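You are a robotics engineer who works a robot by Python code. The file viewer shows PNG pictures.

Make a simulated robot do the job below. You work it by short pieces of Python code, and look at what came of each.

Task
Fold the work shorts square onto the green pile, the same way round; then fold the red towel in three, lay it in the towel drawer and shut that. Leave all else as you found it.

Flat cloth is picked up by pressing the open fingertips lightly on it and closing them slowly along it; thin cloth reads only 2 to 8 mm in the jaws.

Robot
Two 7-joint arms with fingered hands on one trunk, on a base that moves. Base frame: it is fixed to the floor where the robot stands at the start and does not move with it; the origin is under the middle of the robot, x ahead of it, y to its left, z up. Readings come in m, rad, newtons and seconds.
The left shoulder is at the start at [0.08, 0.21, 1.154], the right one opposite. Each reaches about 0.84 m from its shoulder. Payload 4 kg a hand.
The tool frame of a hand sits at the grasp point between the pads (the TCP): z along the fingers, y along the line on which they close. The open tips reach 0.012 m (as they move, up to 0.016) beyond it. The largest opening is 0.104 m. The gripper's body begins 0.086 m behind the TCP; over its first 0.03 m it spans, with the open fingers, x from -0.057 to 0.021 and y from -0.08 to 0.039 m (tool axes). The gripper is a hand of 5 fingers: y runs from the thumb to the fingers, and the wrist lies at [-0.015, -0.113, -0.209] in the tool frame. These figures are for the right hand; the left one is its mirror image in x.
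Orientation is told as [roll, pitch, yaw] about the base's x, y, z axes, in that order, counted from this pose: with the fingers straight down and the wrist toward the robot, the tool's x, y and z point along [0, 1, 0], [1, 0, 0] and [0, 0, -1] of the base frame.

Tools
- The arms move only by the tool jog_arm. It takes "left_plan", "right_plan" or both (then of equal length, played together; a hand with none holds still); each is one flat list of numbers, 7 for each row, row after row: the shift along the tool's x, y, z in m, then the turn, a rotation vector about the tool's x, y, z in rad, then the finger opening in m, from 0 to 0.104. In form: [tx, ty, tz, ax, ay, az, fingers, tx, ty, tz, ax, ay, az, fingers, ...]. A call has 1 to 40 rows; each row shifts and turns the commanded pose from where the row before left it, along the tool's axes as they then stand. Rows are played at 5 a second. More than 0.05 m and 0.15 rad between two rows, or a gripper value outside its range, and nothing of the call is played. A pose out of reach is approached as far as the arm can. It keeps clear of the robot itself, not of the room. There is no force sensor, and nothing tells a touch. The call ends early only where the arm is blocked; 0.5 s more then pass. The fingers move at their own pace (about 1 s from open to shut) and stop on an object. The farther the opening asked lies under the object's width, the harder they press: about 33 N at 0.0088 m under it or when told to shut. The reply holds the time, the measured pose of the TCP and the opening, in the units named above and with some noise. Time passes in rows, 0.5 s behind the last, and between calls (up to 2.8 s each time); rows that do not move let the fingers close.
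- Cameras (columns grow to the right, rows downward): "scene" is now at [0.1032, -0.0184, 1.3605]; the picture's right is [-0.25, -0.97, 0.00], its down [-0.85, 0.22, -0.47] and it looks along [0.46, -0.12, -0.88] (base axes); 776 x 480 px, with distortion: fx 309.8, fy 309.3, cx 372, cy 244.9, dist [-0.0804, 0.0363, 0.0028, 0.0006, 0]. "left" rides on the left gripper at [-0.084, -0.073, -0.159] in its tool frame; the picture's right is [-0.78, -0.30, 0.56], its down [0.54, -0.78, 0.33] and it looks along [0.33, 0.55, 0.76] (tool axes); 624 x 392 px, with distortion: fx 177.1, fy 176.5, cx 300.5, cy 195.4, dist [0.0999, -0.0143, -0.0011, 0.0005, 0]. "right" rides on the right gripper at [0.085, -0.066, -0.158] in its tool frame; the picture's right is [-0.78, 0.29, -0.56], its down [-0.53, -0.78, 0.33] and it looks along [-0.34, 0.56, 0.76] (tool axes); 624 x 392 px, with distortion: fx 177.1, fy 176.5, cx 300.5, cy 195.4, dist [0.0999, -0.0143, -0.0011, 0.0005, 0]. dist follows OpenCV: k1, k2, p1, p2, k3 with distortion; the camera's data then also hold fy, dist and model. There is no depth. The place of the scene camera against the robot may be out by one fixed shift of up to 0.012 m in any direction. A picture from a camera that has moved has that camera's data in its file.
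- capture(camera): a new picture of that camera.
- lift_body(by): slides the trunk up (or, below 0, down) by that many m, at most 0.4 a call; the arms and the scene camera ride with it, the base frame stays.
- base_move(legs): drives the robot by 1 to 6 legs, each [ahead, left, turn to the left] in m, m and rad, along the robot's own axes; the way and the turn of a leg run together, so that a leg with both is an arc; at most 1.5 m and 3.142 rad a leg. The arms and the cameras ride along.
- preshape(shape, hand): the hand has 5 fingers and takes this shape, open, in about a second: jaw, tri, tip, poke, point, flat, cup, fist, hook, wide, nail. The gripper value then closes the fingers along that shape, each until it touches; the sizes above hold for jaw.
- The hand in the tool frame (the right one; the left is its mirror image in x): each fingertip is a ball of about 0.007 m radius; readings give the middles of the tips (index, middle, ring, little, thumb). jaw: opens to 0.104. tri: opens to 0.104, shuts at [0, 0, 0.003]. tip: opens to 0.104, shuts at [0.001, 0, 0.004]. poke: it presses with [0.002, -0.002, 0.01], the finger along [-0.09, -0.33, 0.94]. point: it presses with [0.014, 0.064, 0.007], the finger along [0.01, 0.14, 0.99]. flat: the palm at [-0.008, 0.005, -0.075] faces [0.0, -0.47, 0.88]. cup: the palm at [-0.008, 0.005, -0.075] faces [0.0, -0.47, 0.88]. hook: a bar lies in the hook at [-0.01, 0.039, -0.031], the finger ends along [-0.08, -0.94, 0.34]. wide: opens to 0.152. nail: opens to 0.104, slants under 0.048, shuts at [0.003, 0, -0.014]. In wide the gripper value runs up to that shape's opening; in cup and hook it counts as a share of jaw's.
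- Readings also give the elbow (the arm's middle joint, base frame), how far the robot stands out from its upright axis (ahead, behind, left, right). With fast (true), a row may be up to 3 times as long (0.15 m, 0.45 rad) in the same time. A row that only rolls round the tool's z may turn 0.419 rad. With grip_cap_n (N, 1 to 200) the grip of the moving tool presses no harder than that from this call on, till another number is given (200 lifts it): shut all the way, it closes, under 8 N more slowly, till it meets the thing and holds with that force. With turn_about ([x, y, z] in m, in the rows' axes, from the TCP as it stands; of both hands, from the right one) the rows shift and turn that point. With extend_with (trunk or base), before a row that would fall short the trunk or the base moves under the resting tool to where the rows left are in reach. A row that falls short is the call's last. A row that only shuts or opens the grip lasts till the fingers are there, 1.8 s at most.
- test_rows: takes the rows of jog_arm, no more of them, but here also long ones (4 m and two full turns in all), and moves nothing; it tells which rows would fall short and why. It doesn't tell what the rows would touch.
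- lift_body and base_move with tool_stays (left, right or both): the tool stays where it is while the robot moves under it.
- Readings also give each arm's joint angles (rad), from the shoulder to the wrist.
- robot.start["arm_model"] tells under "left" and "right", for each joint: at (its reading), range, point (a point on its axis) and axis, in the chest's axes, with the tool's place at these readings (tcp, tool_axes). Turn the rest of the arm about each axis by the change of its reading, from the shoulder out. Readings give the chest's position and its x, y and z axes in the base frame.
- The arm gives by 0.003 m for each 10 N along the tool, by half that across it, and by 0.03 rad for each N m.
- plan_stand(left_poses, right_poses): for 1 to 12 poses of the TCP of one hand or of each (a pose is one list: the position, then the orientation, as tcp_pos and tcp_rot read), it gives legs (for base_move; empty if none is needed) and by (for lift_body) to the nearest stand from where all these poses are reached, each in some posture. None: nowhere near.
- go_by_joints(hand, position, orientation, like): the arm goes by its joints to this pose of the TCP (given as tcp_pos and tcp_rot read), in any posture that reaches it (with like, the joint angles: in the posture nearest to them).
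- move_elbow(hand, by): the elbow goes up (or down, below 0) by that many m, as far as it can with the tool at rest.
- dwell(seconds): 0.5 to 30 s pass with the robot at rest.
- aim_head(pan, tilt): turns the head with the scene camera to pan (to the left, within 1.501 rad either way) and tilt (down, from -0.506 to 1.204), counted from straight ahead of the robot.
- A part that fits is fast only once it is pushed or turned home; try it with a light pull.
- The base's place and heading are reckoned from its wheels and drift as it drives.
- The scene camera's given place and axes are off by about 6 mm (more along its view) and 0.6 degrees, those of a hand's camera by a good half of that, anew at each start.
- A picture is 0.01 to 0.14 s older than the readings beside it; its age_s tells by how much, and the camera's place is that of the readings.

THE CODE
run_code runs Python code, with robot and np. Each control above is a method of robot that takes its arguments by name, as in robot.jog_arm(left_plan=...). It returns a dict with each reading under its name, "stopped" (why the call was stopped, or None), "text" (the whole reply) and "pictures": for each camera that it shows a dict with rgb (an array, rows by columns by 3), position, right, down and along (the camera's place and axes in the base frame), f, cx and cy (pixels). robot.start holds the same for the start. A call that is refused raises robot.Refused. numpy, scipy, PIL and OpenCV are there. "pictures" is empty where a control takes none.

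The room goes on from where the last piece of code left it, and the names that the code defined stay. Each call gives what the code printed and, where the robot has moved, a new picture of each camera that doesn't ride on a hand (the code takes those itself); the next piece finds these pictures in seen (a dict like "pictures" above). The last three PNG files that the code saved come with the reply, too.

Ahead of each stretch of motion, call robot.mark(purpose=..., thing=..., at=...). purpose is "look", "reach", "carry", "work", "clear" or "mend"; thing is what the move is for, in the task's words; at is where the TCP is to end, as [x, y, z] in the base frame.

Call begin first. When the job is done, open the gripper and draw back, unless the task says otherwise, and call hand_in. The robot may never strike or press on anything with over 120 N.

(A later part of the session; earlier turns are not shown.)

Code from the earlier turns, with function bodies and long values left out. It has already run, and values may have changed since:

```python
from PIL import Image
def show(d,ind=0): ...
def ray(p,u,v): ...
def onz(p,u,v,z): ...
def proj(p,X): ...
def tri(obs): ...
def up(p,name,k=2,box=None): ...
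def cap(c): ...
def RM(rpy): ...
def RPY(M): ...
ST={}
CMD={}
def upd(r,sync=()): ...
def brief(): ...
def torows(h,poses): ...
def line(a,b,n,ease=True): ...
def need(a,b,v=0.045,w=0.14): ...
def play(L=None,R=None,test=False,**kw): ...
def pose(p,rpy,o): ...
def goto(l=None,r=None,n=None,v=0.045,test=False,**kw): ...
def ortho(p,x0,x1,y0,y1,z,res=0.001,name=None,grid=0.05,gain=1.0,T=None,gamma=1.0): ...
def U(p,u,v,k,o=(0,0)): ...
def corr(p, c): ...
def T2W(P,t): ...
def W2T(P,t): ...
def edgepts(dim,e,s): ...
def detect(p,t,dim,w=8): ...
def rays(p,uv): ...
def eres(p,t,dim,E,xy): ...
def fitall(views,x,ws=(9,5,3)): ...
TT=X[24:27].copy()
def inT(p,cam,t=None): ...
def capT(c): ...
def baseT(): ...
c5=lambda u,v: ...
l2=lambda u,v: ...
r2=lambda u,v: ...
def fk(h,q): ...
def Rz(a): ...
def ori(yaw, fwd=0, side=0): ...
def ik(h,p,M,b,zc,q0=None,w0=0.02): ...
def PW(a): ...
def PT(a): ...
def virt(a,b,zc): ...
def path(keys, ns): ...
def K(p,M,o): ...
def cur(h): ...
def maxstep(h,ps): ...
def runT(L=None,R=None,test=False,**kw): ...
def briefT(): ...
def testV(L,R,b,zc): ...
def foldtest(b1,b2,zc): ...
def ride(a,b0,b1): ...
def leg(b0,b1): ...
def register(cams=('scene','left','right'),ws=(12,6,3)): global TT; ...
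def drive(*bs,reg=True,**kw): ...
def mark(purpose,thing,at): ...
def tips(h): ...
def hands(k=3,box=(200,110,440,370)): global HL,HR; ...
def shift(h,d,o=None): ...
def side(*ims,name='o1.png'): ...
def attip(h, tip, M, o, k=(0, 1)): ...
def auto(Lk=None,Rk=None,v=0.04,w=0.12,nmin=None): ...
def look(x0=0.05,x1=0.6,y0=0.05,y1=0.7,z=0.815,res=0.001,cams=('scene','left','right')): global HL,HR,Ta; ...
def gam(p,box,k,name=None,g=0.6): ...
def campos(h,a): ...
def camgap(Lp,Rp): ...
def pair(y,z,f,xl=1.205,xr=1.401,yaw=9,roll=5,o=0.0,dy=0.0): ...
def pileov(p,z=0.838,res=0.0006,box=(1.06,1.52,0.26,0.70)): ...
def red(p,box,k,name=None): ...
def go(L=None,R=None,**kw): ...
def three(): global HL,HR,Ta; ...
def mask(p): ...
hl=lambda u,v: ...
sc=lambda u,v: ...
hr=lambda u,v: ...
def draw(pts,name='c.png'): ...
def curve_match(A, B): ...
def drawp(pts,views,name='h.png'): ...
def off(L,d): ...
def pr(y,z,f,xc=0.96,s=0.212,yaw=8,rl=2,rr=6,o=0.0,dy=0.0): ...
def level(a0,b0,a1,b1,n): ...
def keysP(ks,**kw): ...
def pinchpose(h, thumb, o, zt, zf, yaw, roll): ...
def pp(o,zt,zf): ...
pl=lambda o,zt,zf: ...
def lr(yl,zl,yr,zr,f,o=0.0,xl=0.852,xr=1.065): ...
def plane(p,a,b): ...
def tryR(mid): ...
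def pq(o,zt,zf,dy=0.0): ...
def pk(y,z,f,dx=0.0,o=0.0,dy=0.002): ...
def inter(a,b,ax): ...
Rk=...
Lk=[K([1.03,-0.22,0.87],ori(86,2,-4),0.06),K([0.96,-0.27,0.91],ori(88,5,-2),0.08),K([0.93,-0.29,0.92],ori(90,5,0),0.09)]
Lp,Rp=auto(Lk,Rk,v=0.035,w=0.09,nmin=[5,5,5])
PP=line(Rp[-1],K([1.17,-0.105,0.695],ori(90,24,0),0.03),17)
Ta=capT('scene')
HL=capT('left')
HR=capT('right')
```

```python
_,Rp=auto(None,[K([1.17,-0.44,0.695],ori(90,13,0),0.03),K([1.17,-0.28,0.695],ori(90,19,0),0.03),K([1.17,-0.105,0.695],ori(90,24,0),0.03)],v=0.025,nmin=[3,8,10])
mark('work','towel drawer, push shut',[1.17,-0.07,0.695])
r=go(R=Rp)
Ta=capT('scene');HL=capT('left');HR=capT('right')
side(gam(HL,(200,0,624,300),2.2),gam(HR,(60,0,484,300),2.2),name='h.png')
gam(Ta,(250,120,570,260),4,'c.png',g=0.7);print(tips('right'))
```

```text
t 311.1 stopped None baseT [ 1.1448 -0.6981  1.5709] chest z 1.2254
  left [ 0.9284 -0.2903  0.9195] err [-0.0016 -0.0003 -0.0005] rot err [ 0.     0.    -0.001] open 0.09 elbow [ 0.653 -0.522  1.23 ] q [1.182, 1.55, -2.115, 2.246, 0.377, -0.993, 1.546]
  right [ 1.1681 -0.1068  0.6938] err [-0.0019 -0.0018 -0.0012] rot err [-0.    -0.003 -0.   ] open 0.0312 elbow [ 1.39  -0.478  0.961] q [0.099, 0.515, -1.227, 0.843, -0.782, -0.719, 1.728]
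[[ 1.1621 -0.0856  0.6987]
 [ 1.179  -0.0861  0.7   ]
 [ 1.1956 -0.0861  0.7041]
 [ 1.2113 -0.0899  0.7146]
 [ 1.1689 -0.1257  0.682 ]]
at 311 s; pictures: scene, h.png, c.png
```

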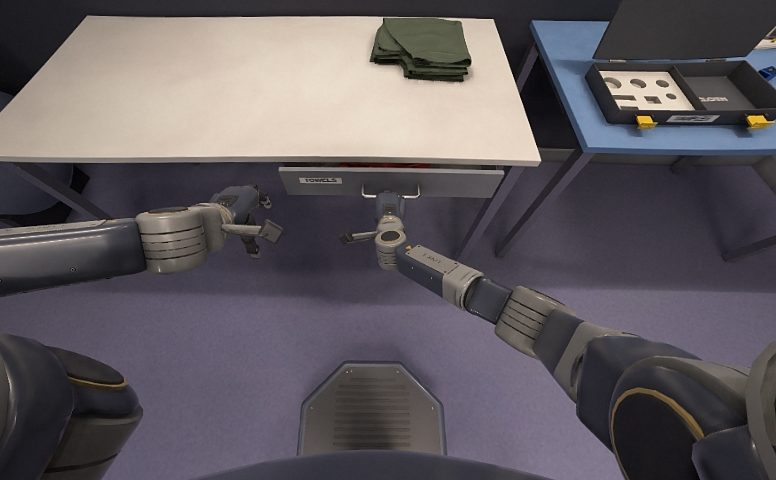

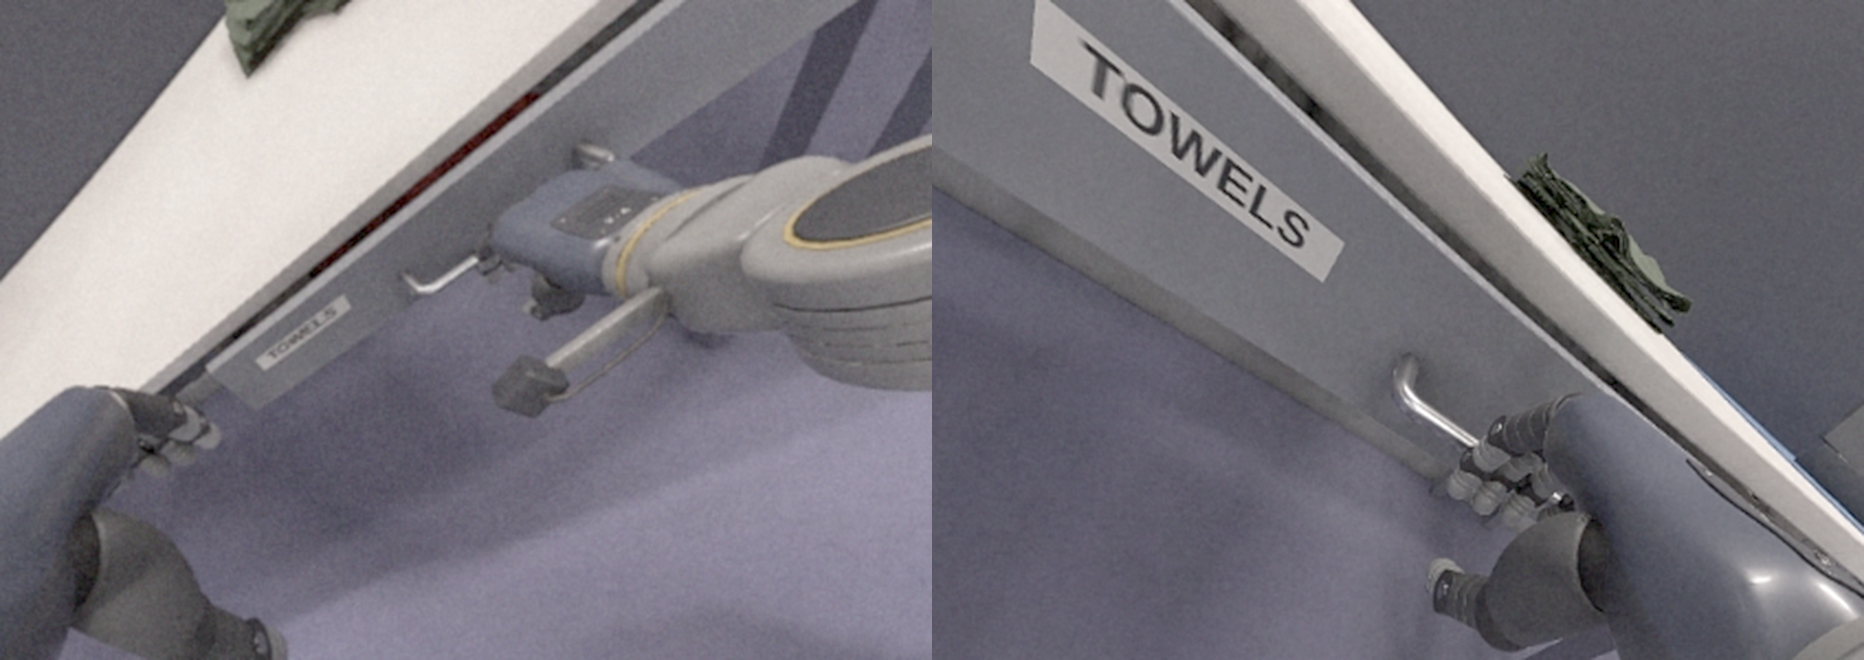

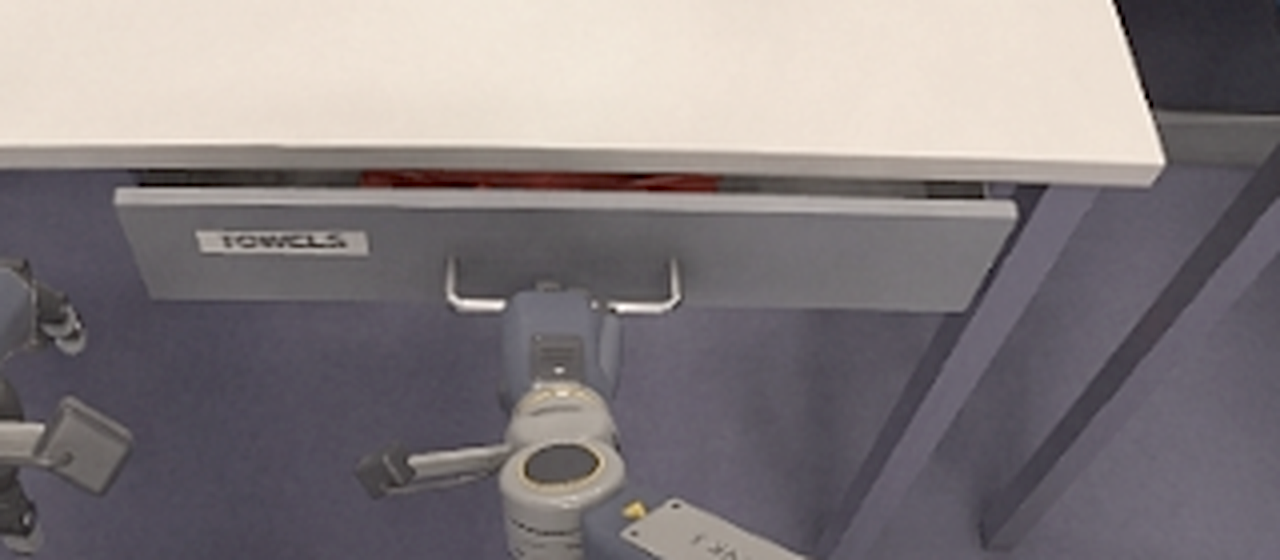

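```python
print('post',tri([U(HL,405,274,2.2,(200,0)),U(HR,1408-932,362,2.2,(60,0)),U(Ta,452,260,4,(250,120))]))
y=-0.105
for i,d in enumerate((0.022,0.007,0.007,0.006,0.006,0.006)):
    y+=d
    Rp=line(cur('right'),K([1.17,y,0.695],ori(90,24,0),0.03),3 if d>0.01 else 1)
    r=play(None,Rp)
    p=W2T(ST['right_tcp_pos'],TT)[0];t=tips('right')
    print(round(y,3),p.round(4),'err y',round(p[1]-y,4),'tips y',(t[:3,1]-y).round(4),ST['right_opening'] if 'right_opening' in ST else '',r['stopped'])
    if p[1]-y<-0.0042 or (t[1,1]-y)<0.0155 or r['stopped']:break
briefT()
Ta=capT('scene');HL=capT('left');HR=capT('right')
side(gam(HL,(200,0,624,300),2.2),gam(HR,(60,0,484,300),2.2),name='h.png')
gam(Ta,(250,120,570,260),4,'c.png',g=0.7)
```

```text
post (array([ 1.1097, -0.0328,  0.7156]), [0.004251689981706047, 0.002601234282155344, 0.0021439369683152465])
Traceback (most recent call last):
  File "code131", line 6, in <module>
    r=play(None,Rp)
  File "code5", line 42, in play
    r=robot.jog_arm(**a,**kw);upd(r)
Refused: row 1 steps farther than a row can; nothing moved
at 311 s; pictures: scene
```

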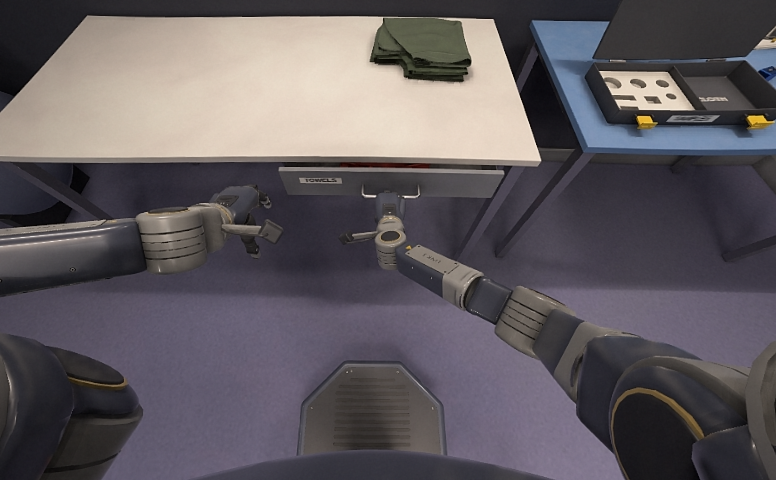

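```python
print(cur('right')[0])
y=-0.105
for i,d in enumerate((0.024,0.007,0.007,0.006,0.006,0.006)):
    y+=d
    Rp=line(cur('right'),K([1.17,y,0.695],ori(90,24,0),0.03),3 if d>0.01 else 1)
    r=robot.jog_arm(right_plan=torows('right',[PW(x) for x in Rp]));upd(r);CMD['right']=list(PW(Rp[-1]))
    p=W2T(ST['right_tcp_pos'],TT)[0];t=tips('right')
    print(round(y,3),p.round(4),'err y',round(p[1]-y,4),'tips y',(t[:3,1]-y).round(4),r['stopped'])
    if p[1]-y<-0.0042 or (t[1,1]-y)<0.0155 or r['stopped']:break
briefT()
Ta=capT('scene');HL=capT('left');HR=capT('right')
side(gam(HL,(200,0,624,300),2.2),gam(HR,(60,0,484,300),2.2),name='h.png')
gam(Ta,(250,120,570,260),4,'c.png',g=0.7)
```

```text
[ 1.17  -0.105  0.695]
-0.081 [ 1.1683 -0.0823  0.6944] err y -0.0013 tips y [0.0199 0.0204 0.0193] None
-0.074 [ 1.1686 -0.076   0.695 ] err y -0.002 tips y [0.0192 0.0197 0.0186] None
-0.067 [ 1.1686 -0.0708  0.6966] err y -0.0038 tips y [0.0174 0.0114 0.0167] None
t 313.3 stopped None baseT [ 1.1449 -0.6983  1.5709] chest z 1.2255
  left [ 0.9285 -0.2911  0.9198] err [-0.0015 -0.0011 -0.0002] rot err [ 0.     0.    -0.001] open 0.09 elbow [ 0.653 -0.521  1.23 ] q [1.18, 1.55, -2.115, 2.241, 0.379, -0.991, 1.546]
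  right [ 1.1686 -0.0708  0.6966] err [-0.0014 -0.0038  0.0016] rot err [-0.009 -0.007  0.004] open 0.0304 elbow [ 1.373 -0.45   0.977] q [-0.017, 0.62, -1.178, 0.668, -0.754, -0.651, 1.799]
at 313 s; pictures: scene, h.png, c.png
```

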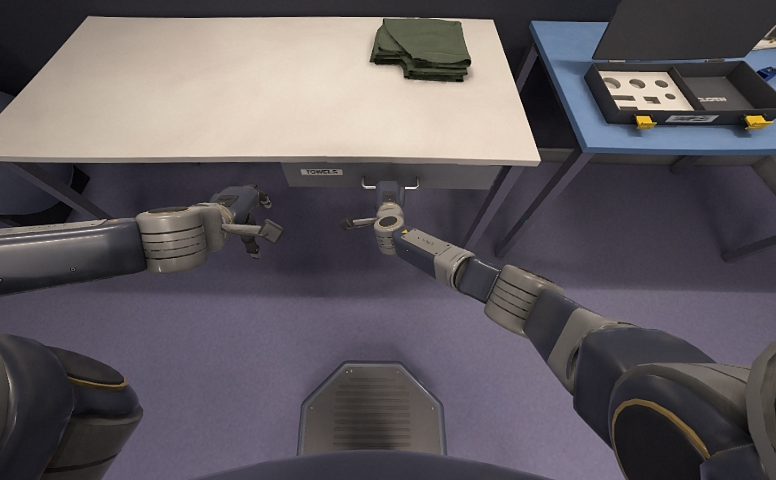

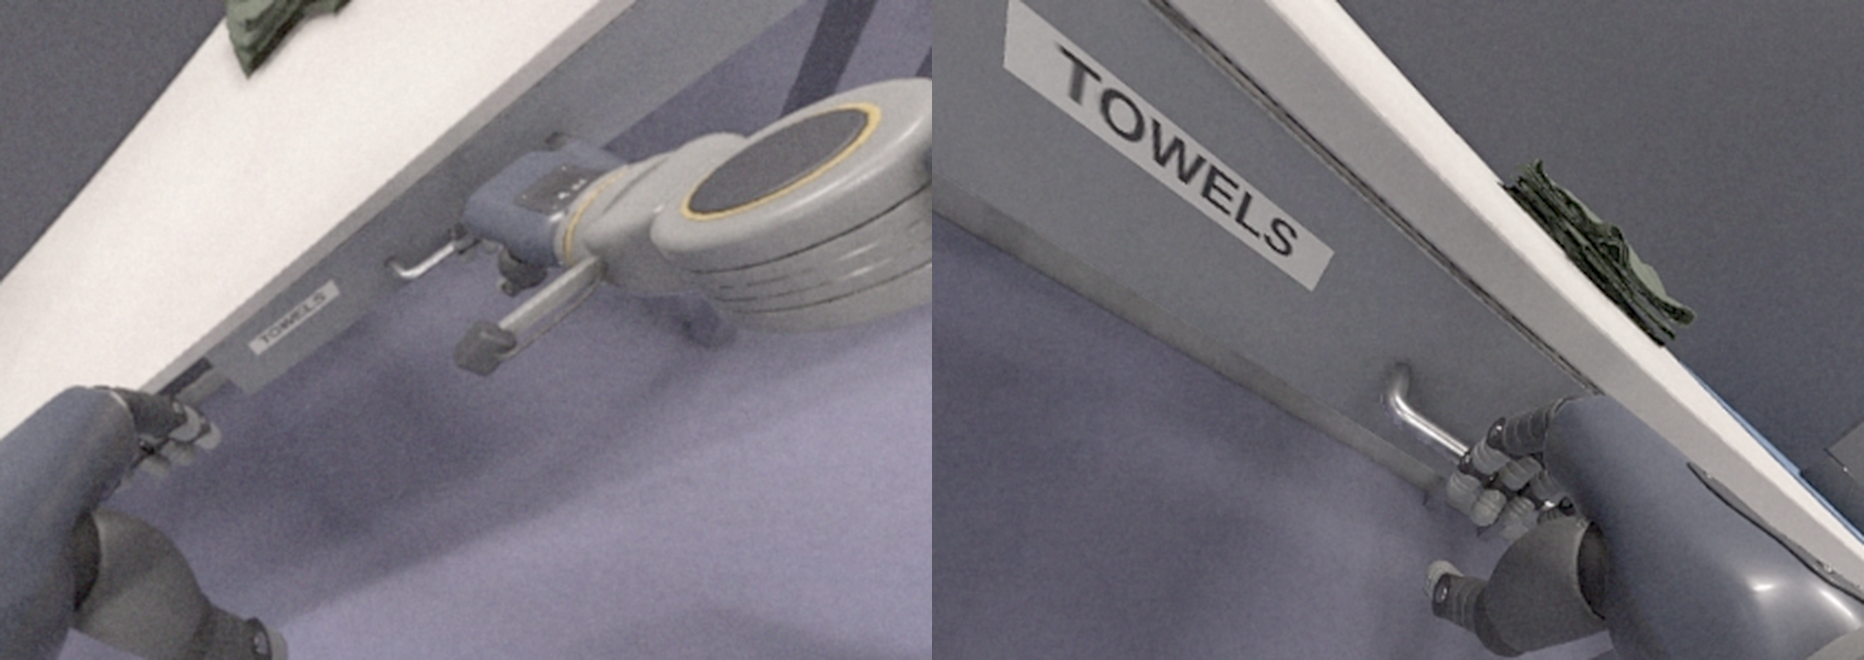

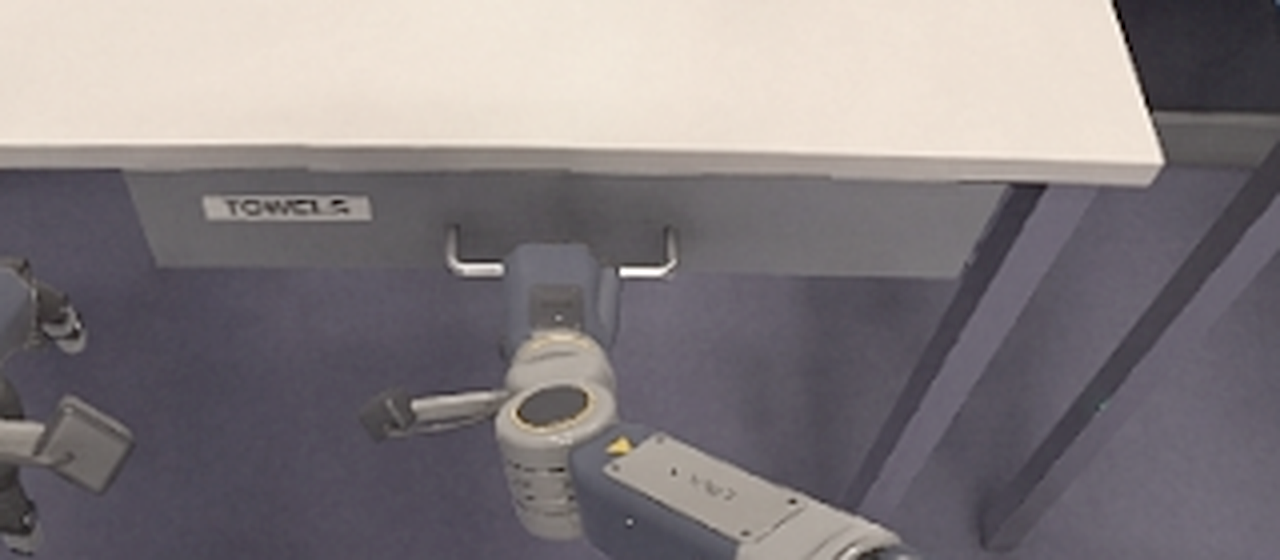

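```python
print('post pressed',tri([U(HL,390,263,2.2,(200,0)),U(HR,1400-932,375,2.2,(60,0)),U(Ta,453,228,4,(250,120))]))
Ta0=Ta
_,Rp=auto(None,[K([1.18,-0.135,0.70],ori(90,22,0),0.04),K([1.27,-0.24,0.79],ori(90,12,0),0.075),K([1.35,-0.29,0.90],ori(90,5,0),0.09)],v=0.035,nmin=[4,5,5])
mark('clear','towel drawer',Rp[-1][0])
r=go(R=Rp)
Ta=capT('scene');HL=capT('left');HR=capT('right')
a=gam(Ta0,(270,150,510,200),6,g=0.7);b=gam(Ta,(270,150,510,200),6,g=0.7)
I=Image.new('RGB',(a.width,a.height*2));I.paste(a,(0,0));I.paste(b,(0,a.height));I.save('c.png')
side(gam(HL,(0,0,624,392),1.5),gam(HR,(0,0,624,392),1.5),name='h.png')
gam(Ta,(350,5,490,95),8,'o1.png',g=0.7)
```

```text
post pressed (array([ 1.1096, -0.0009,  0.7121]), [0.0029247794709277002, 0.0016304046666583936, 0.002122682909110717])
t 316.7 stopped None baseT [ 1.1448 -0.6982  1.5709] chest z 1.2258
  left [ 0.9292 -0.2899  0.9198] err [-0.0008  0.0001 -0.0002] rot err [ 0.     0.    -0.001] open 0.09 elbow [ 0.653 -0.521  1.23 ] q [1.18, 1.55, -2.115, 2.243, 0.379, -0.995, 1.546]
  right [ 1.3491 -0.2901  0.9004] err [-0.0009 -0.0001  0.0004] rot err [ 0.    -0.005 -0.003] open 0.0896 elbow [ 1.324 -0.669  0.932] q [0.798, -0.152, -0.703, 2.217, -0.009, -1.37, -0.141]
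at 317 s; pictures: scene, c.png, h.png, o1.png
```

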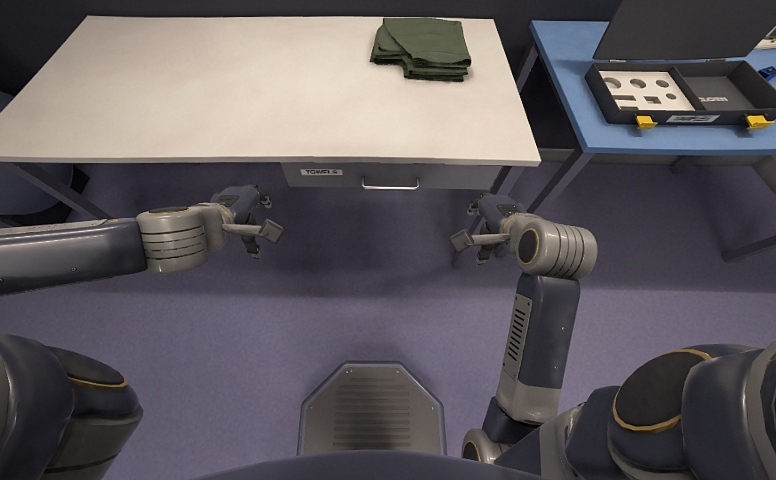

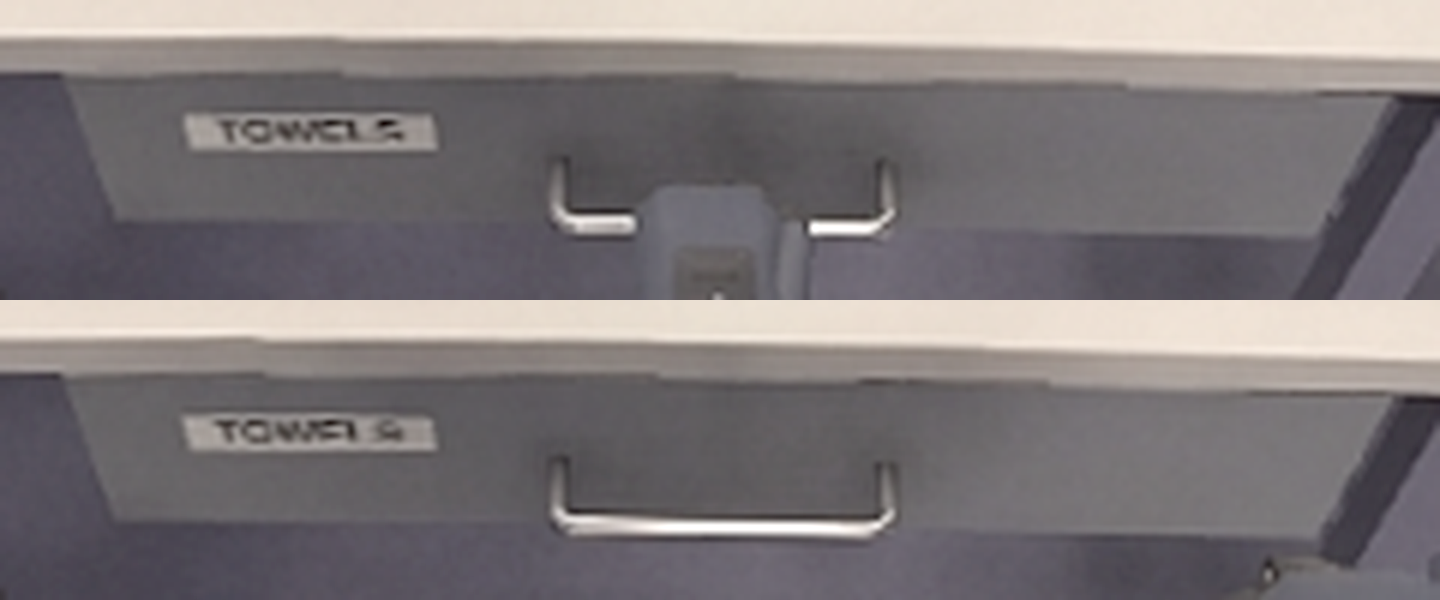

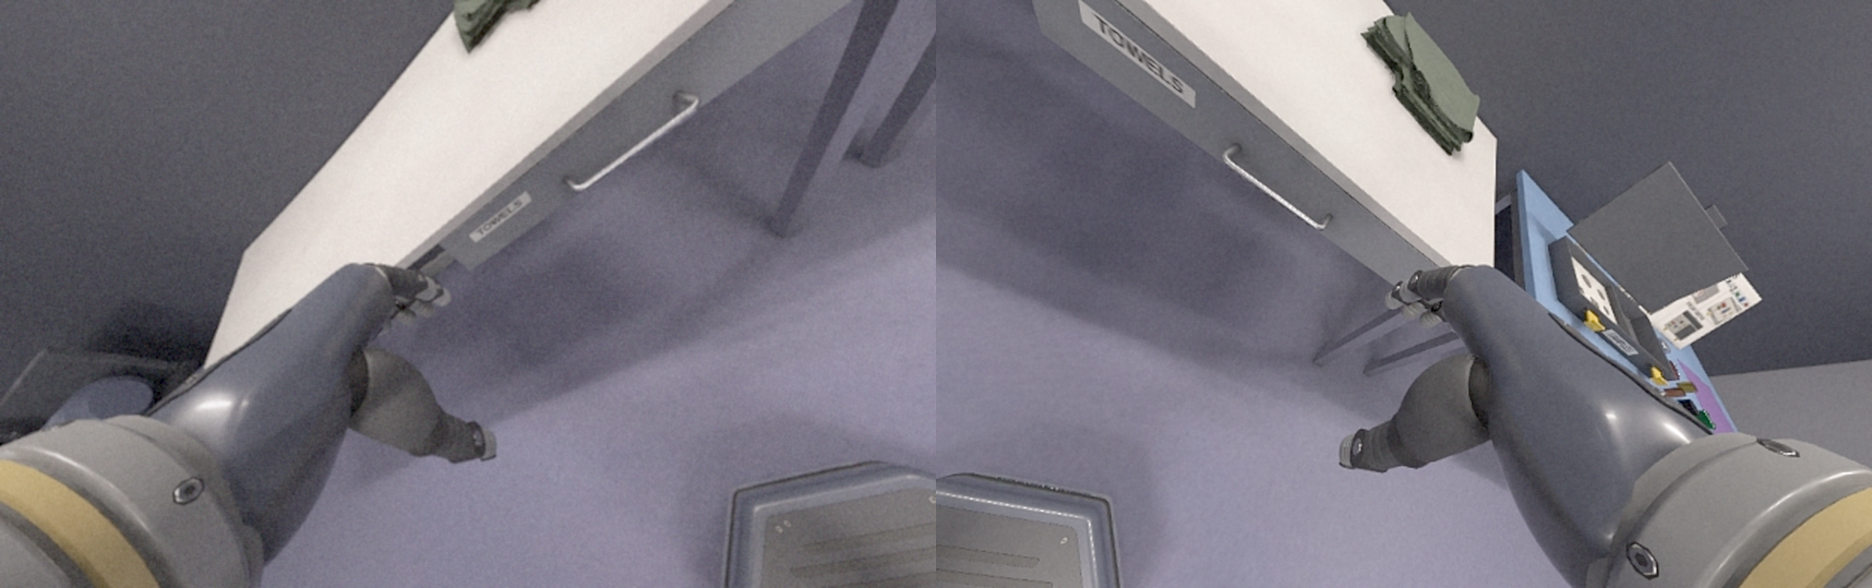

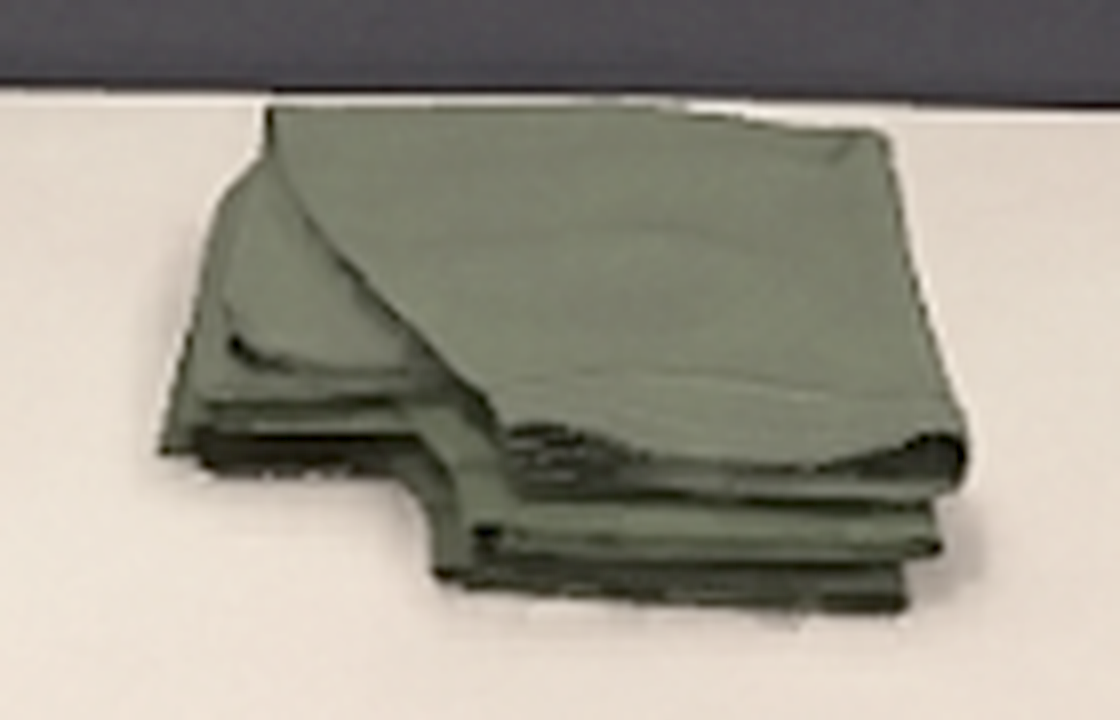

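Request:
hand_in()

```text
Handed in.
```

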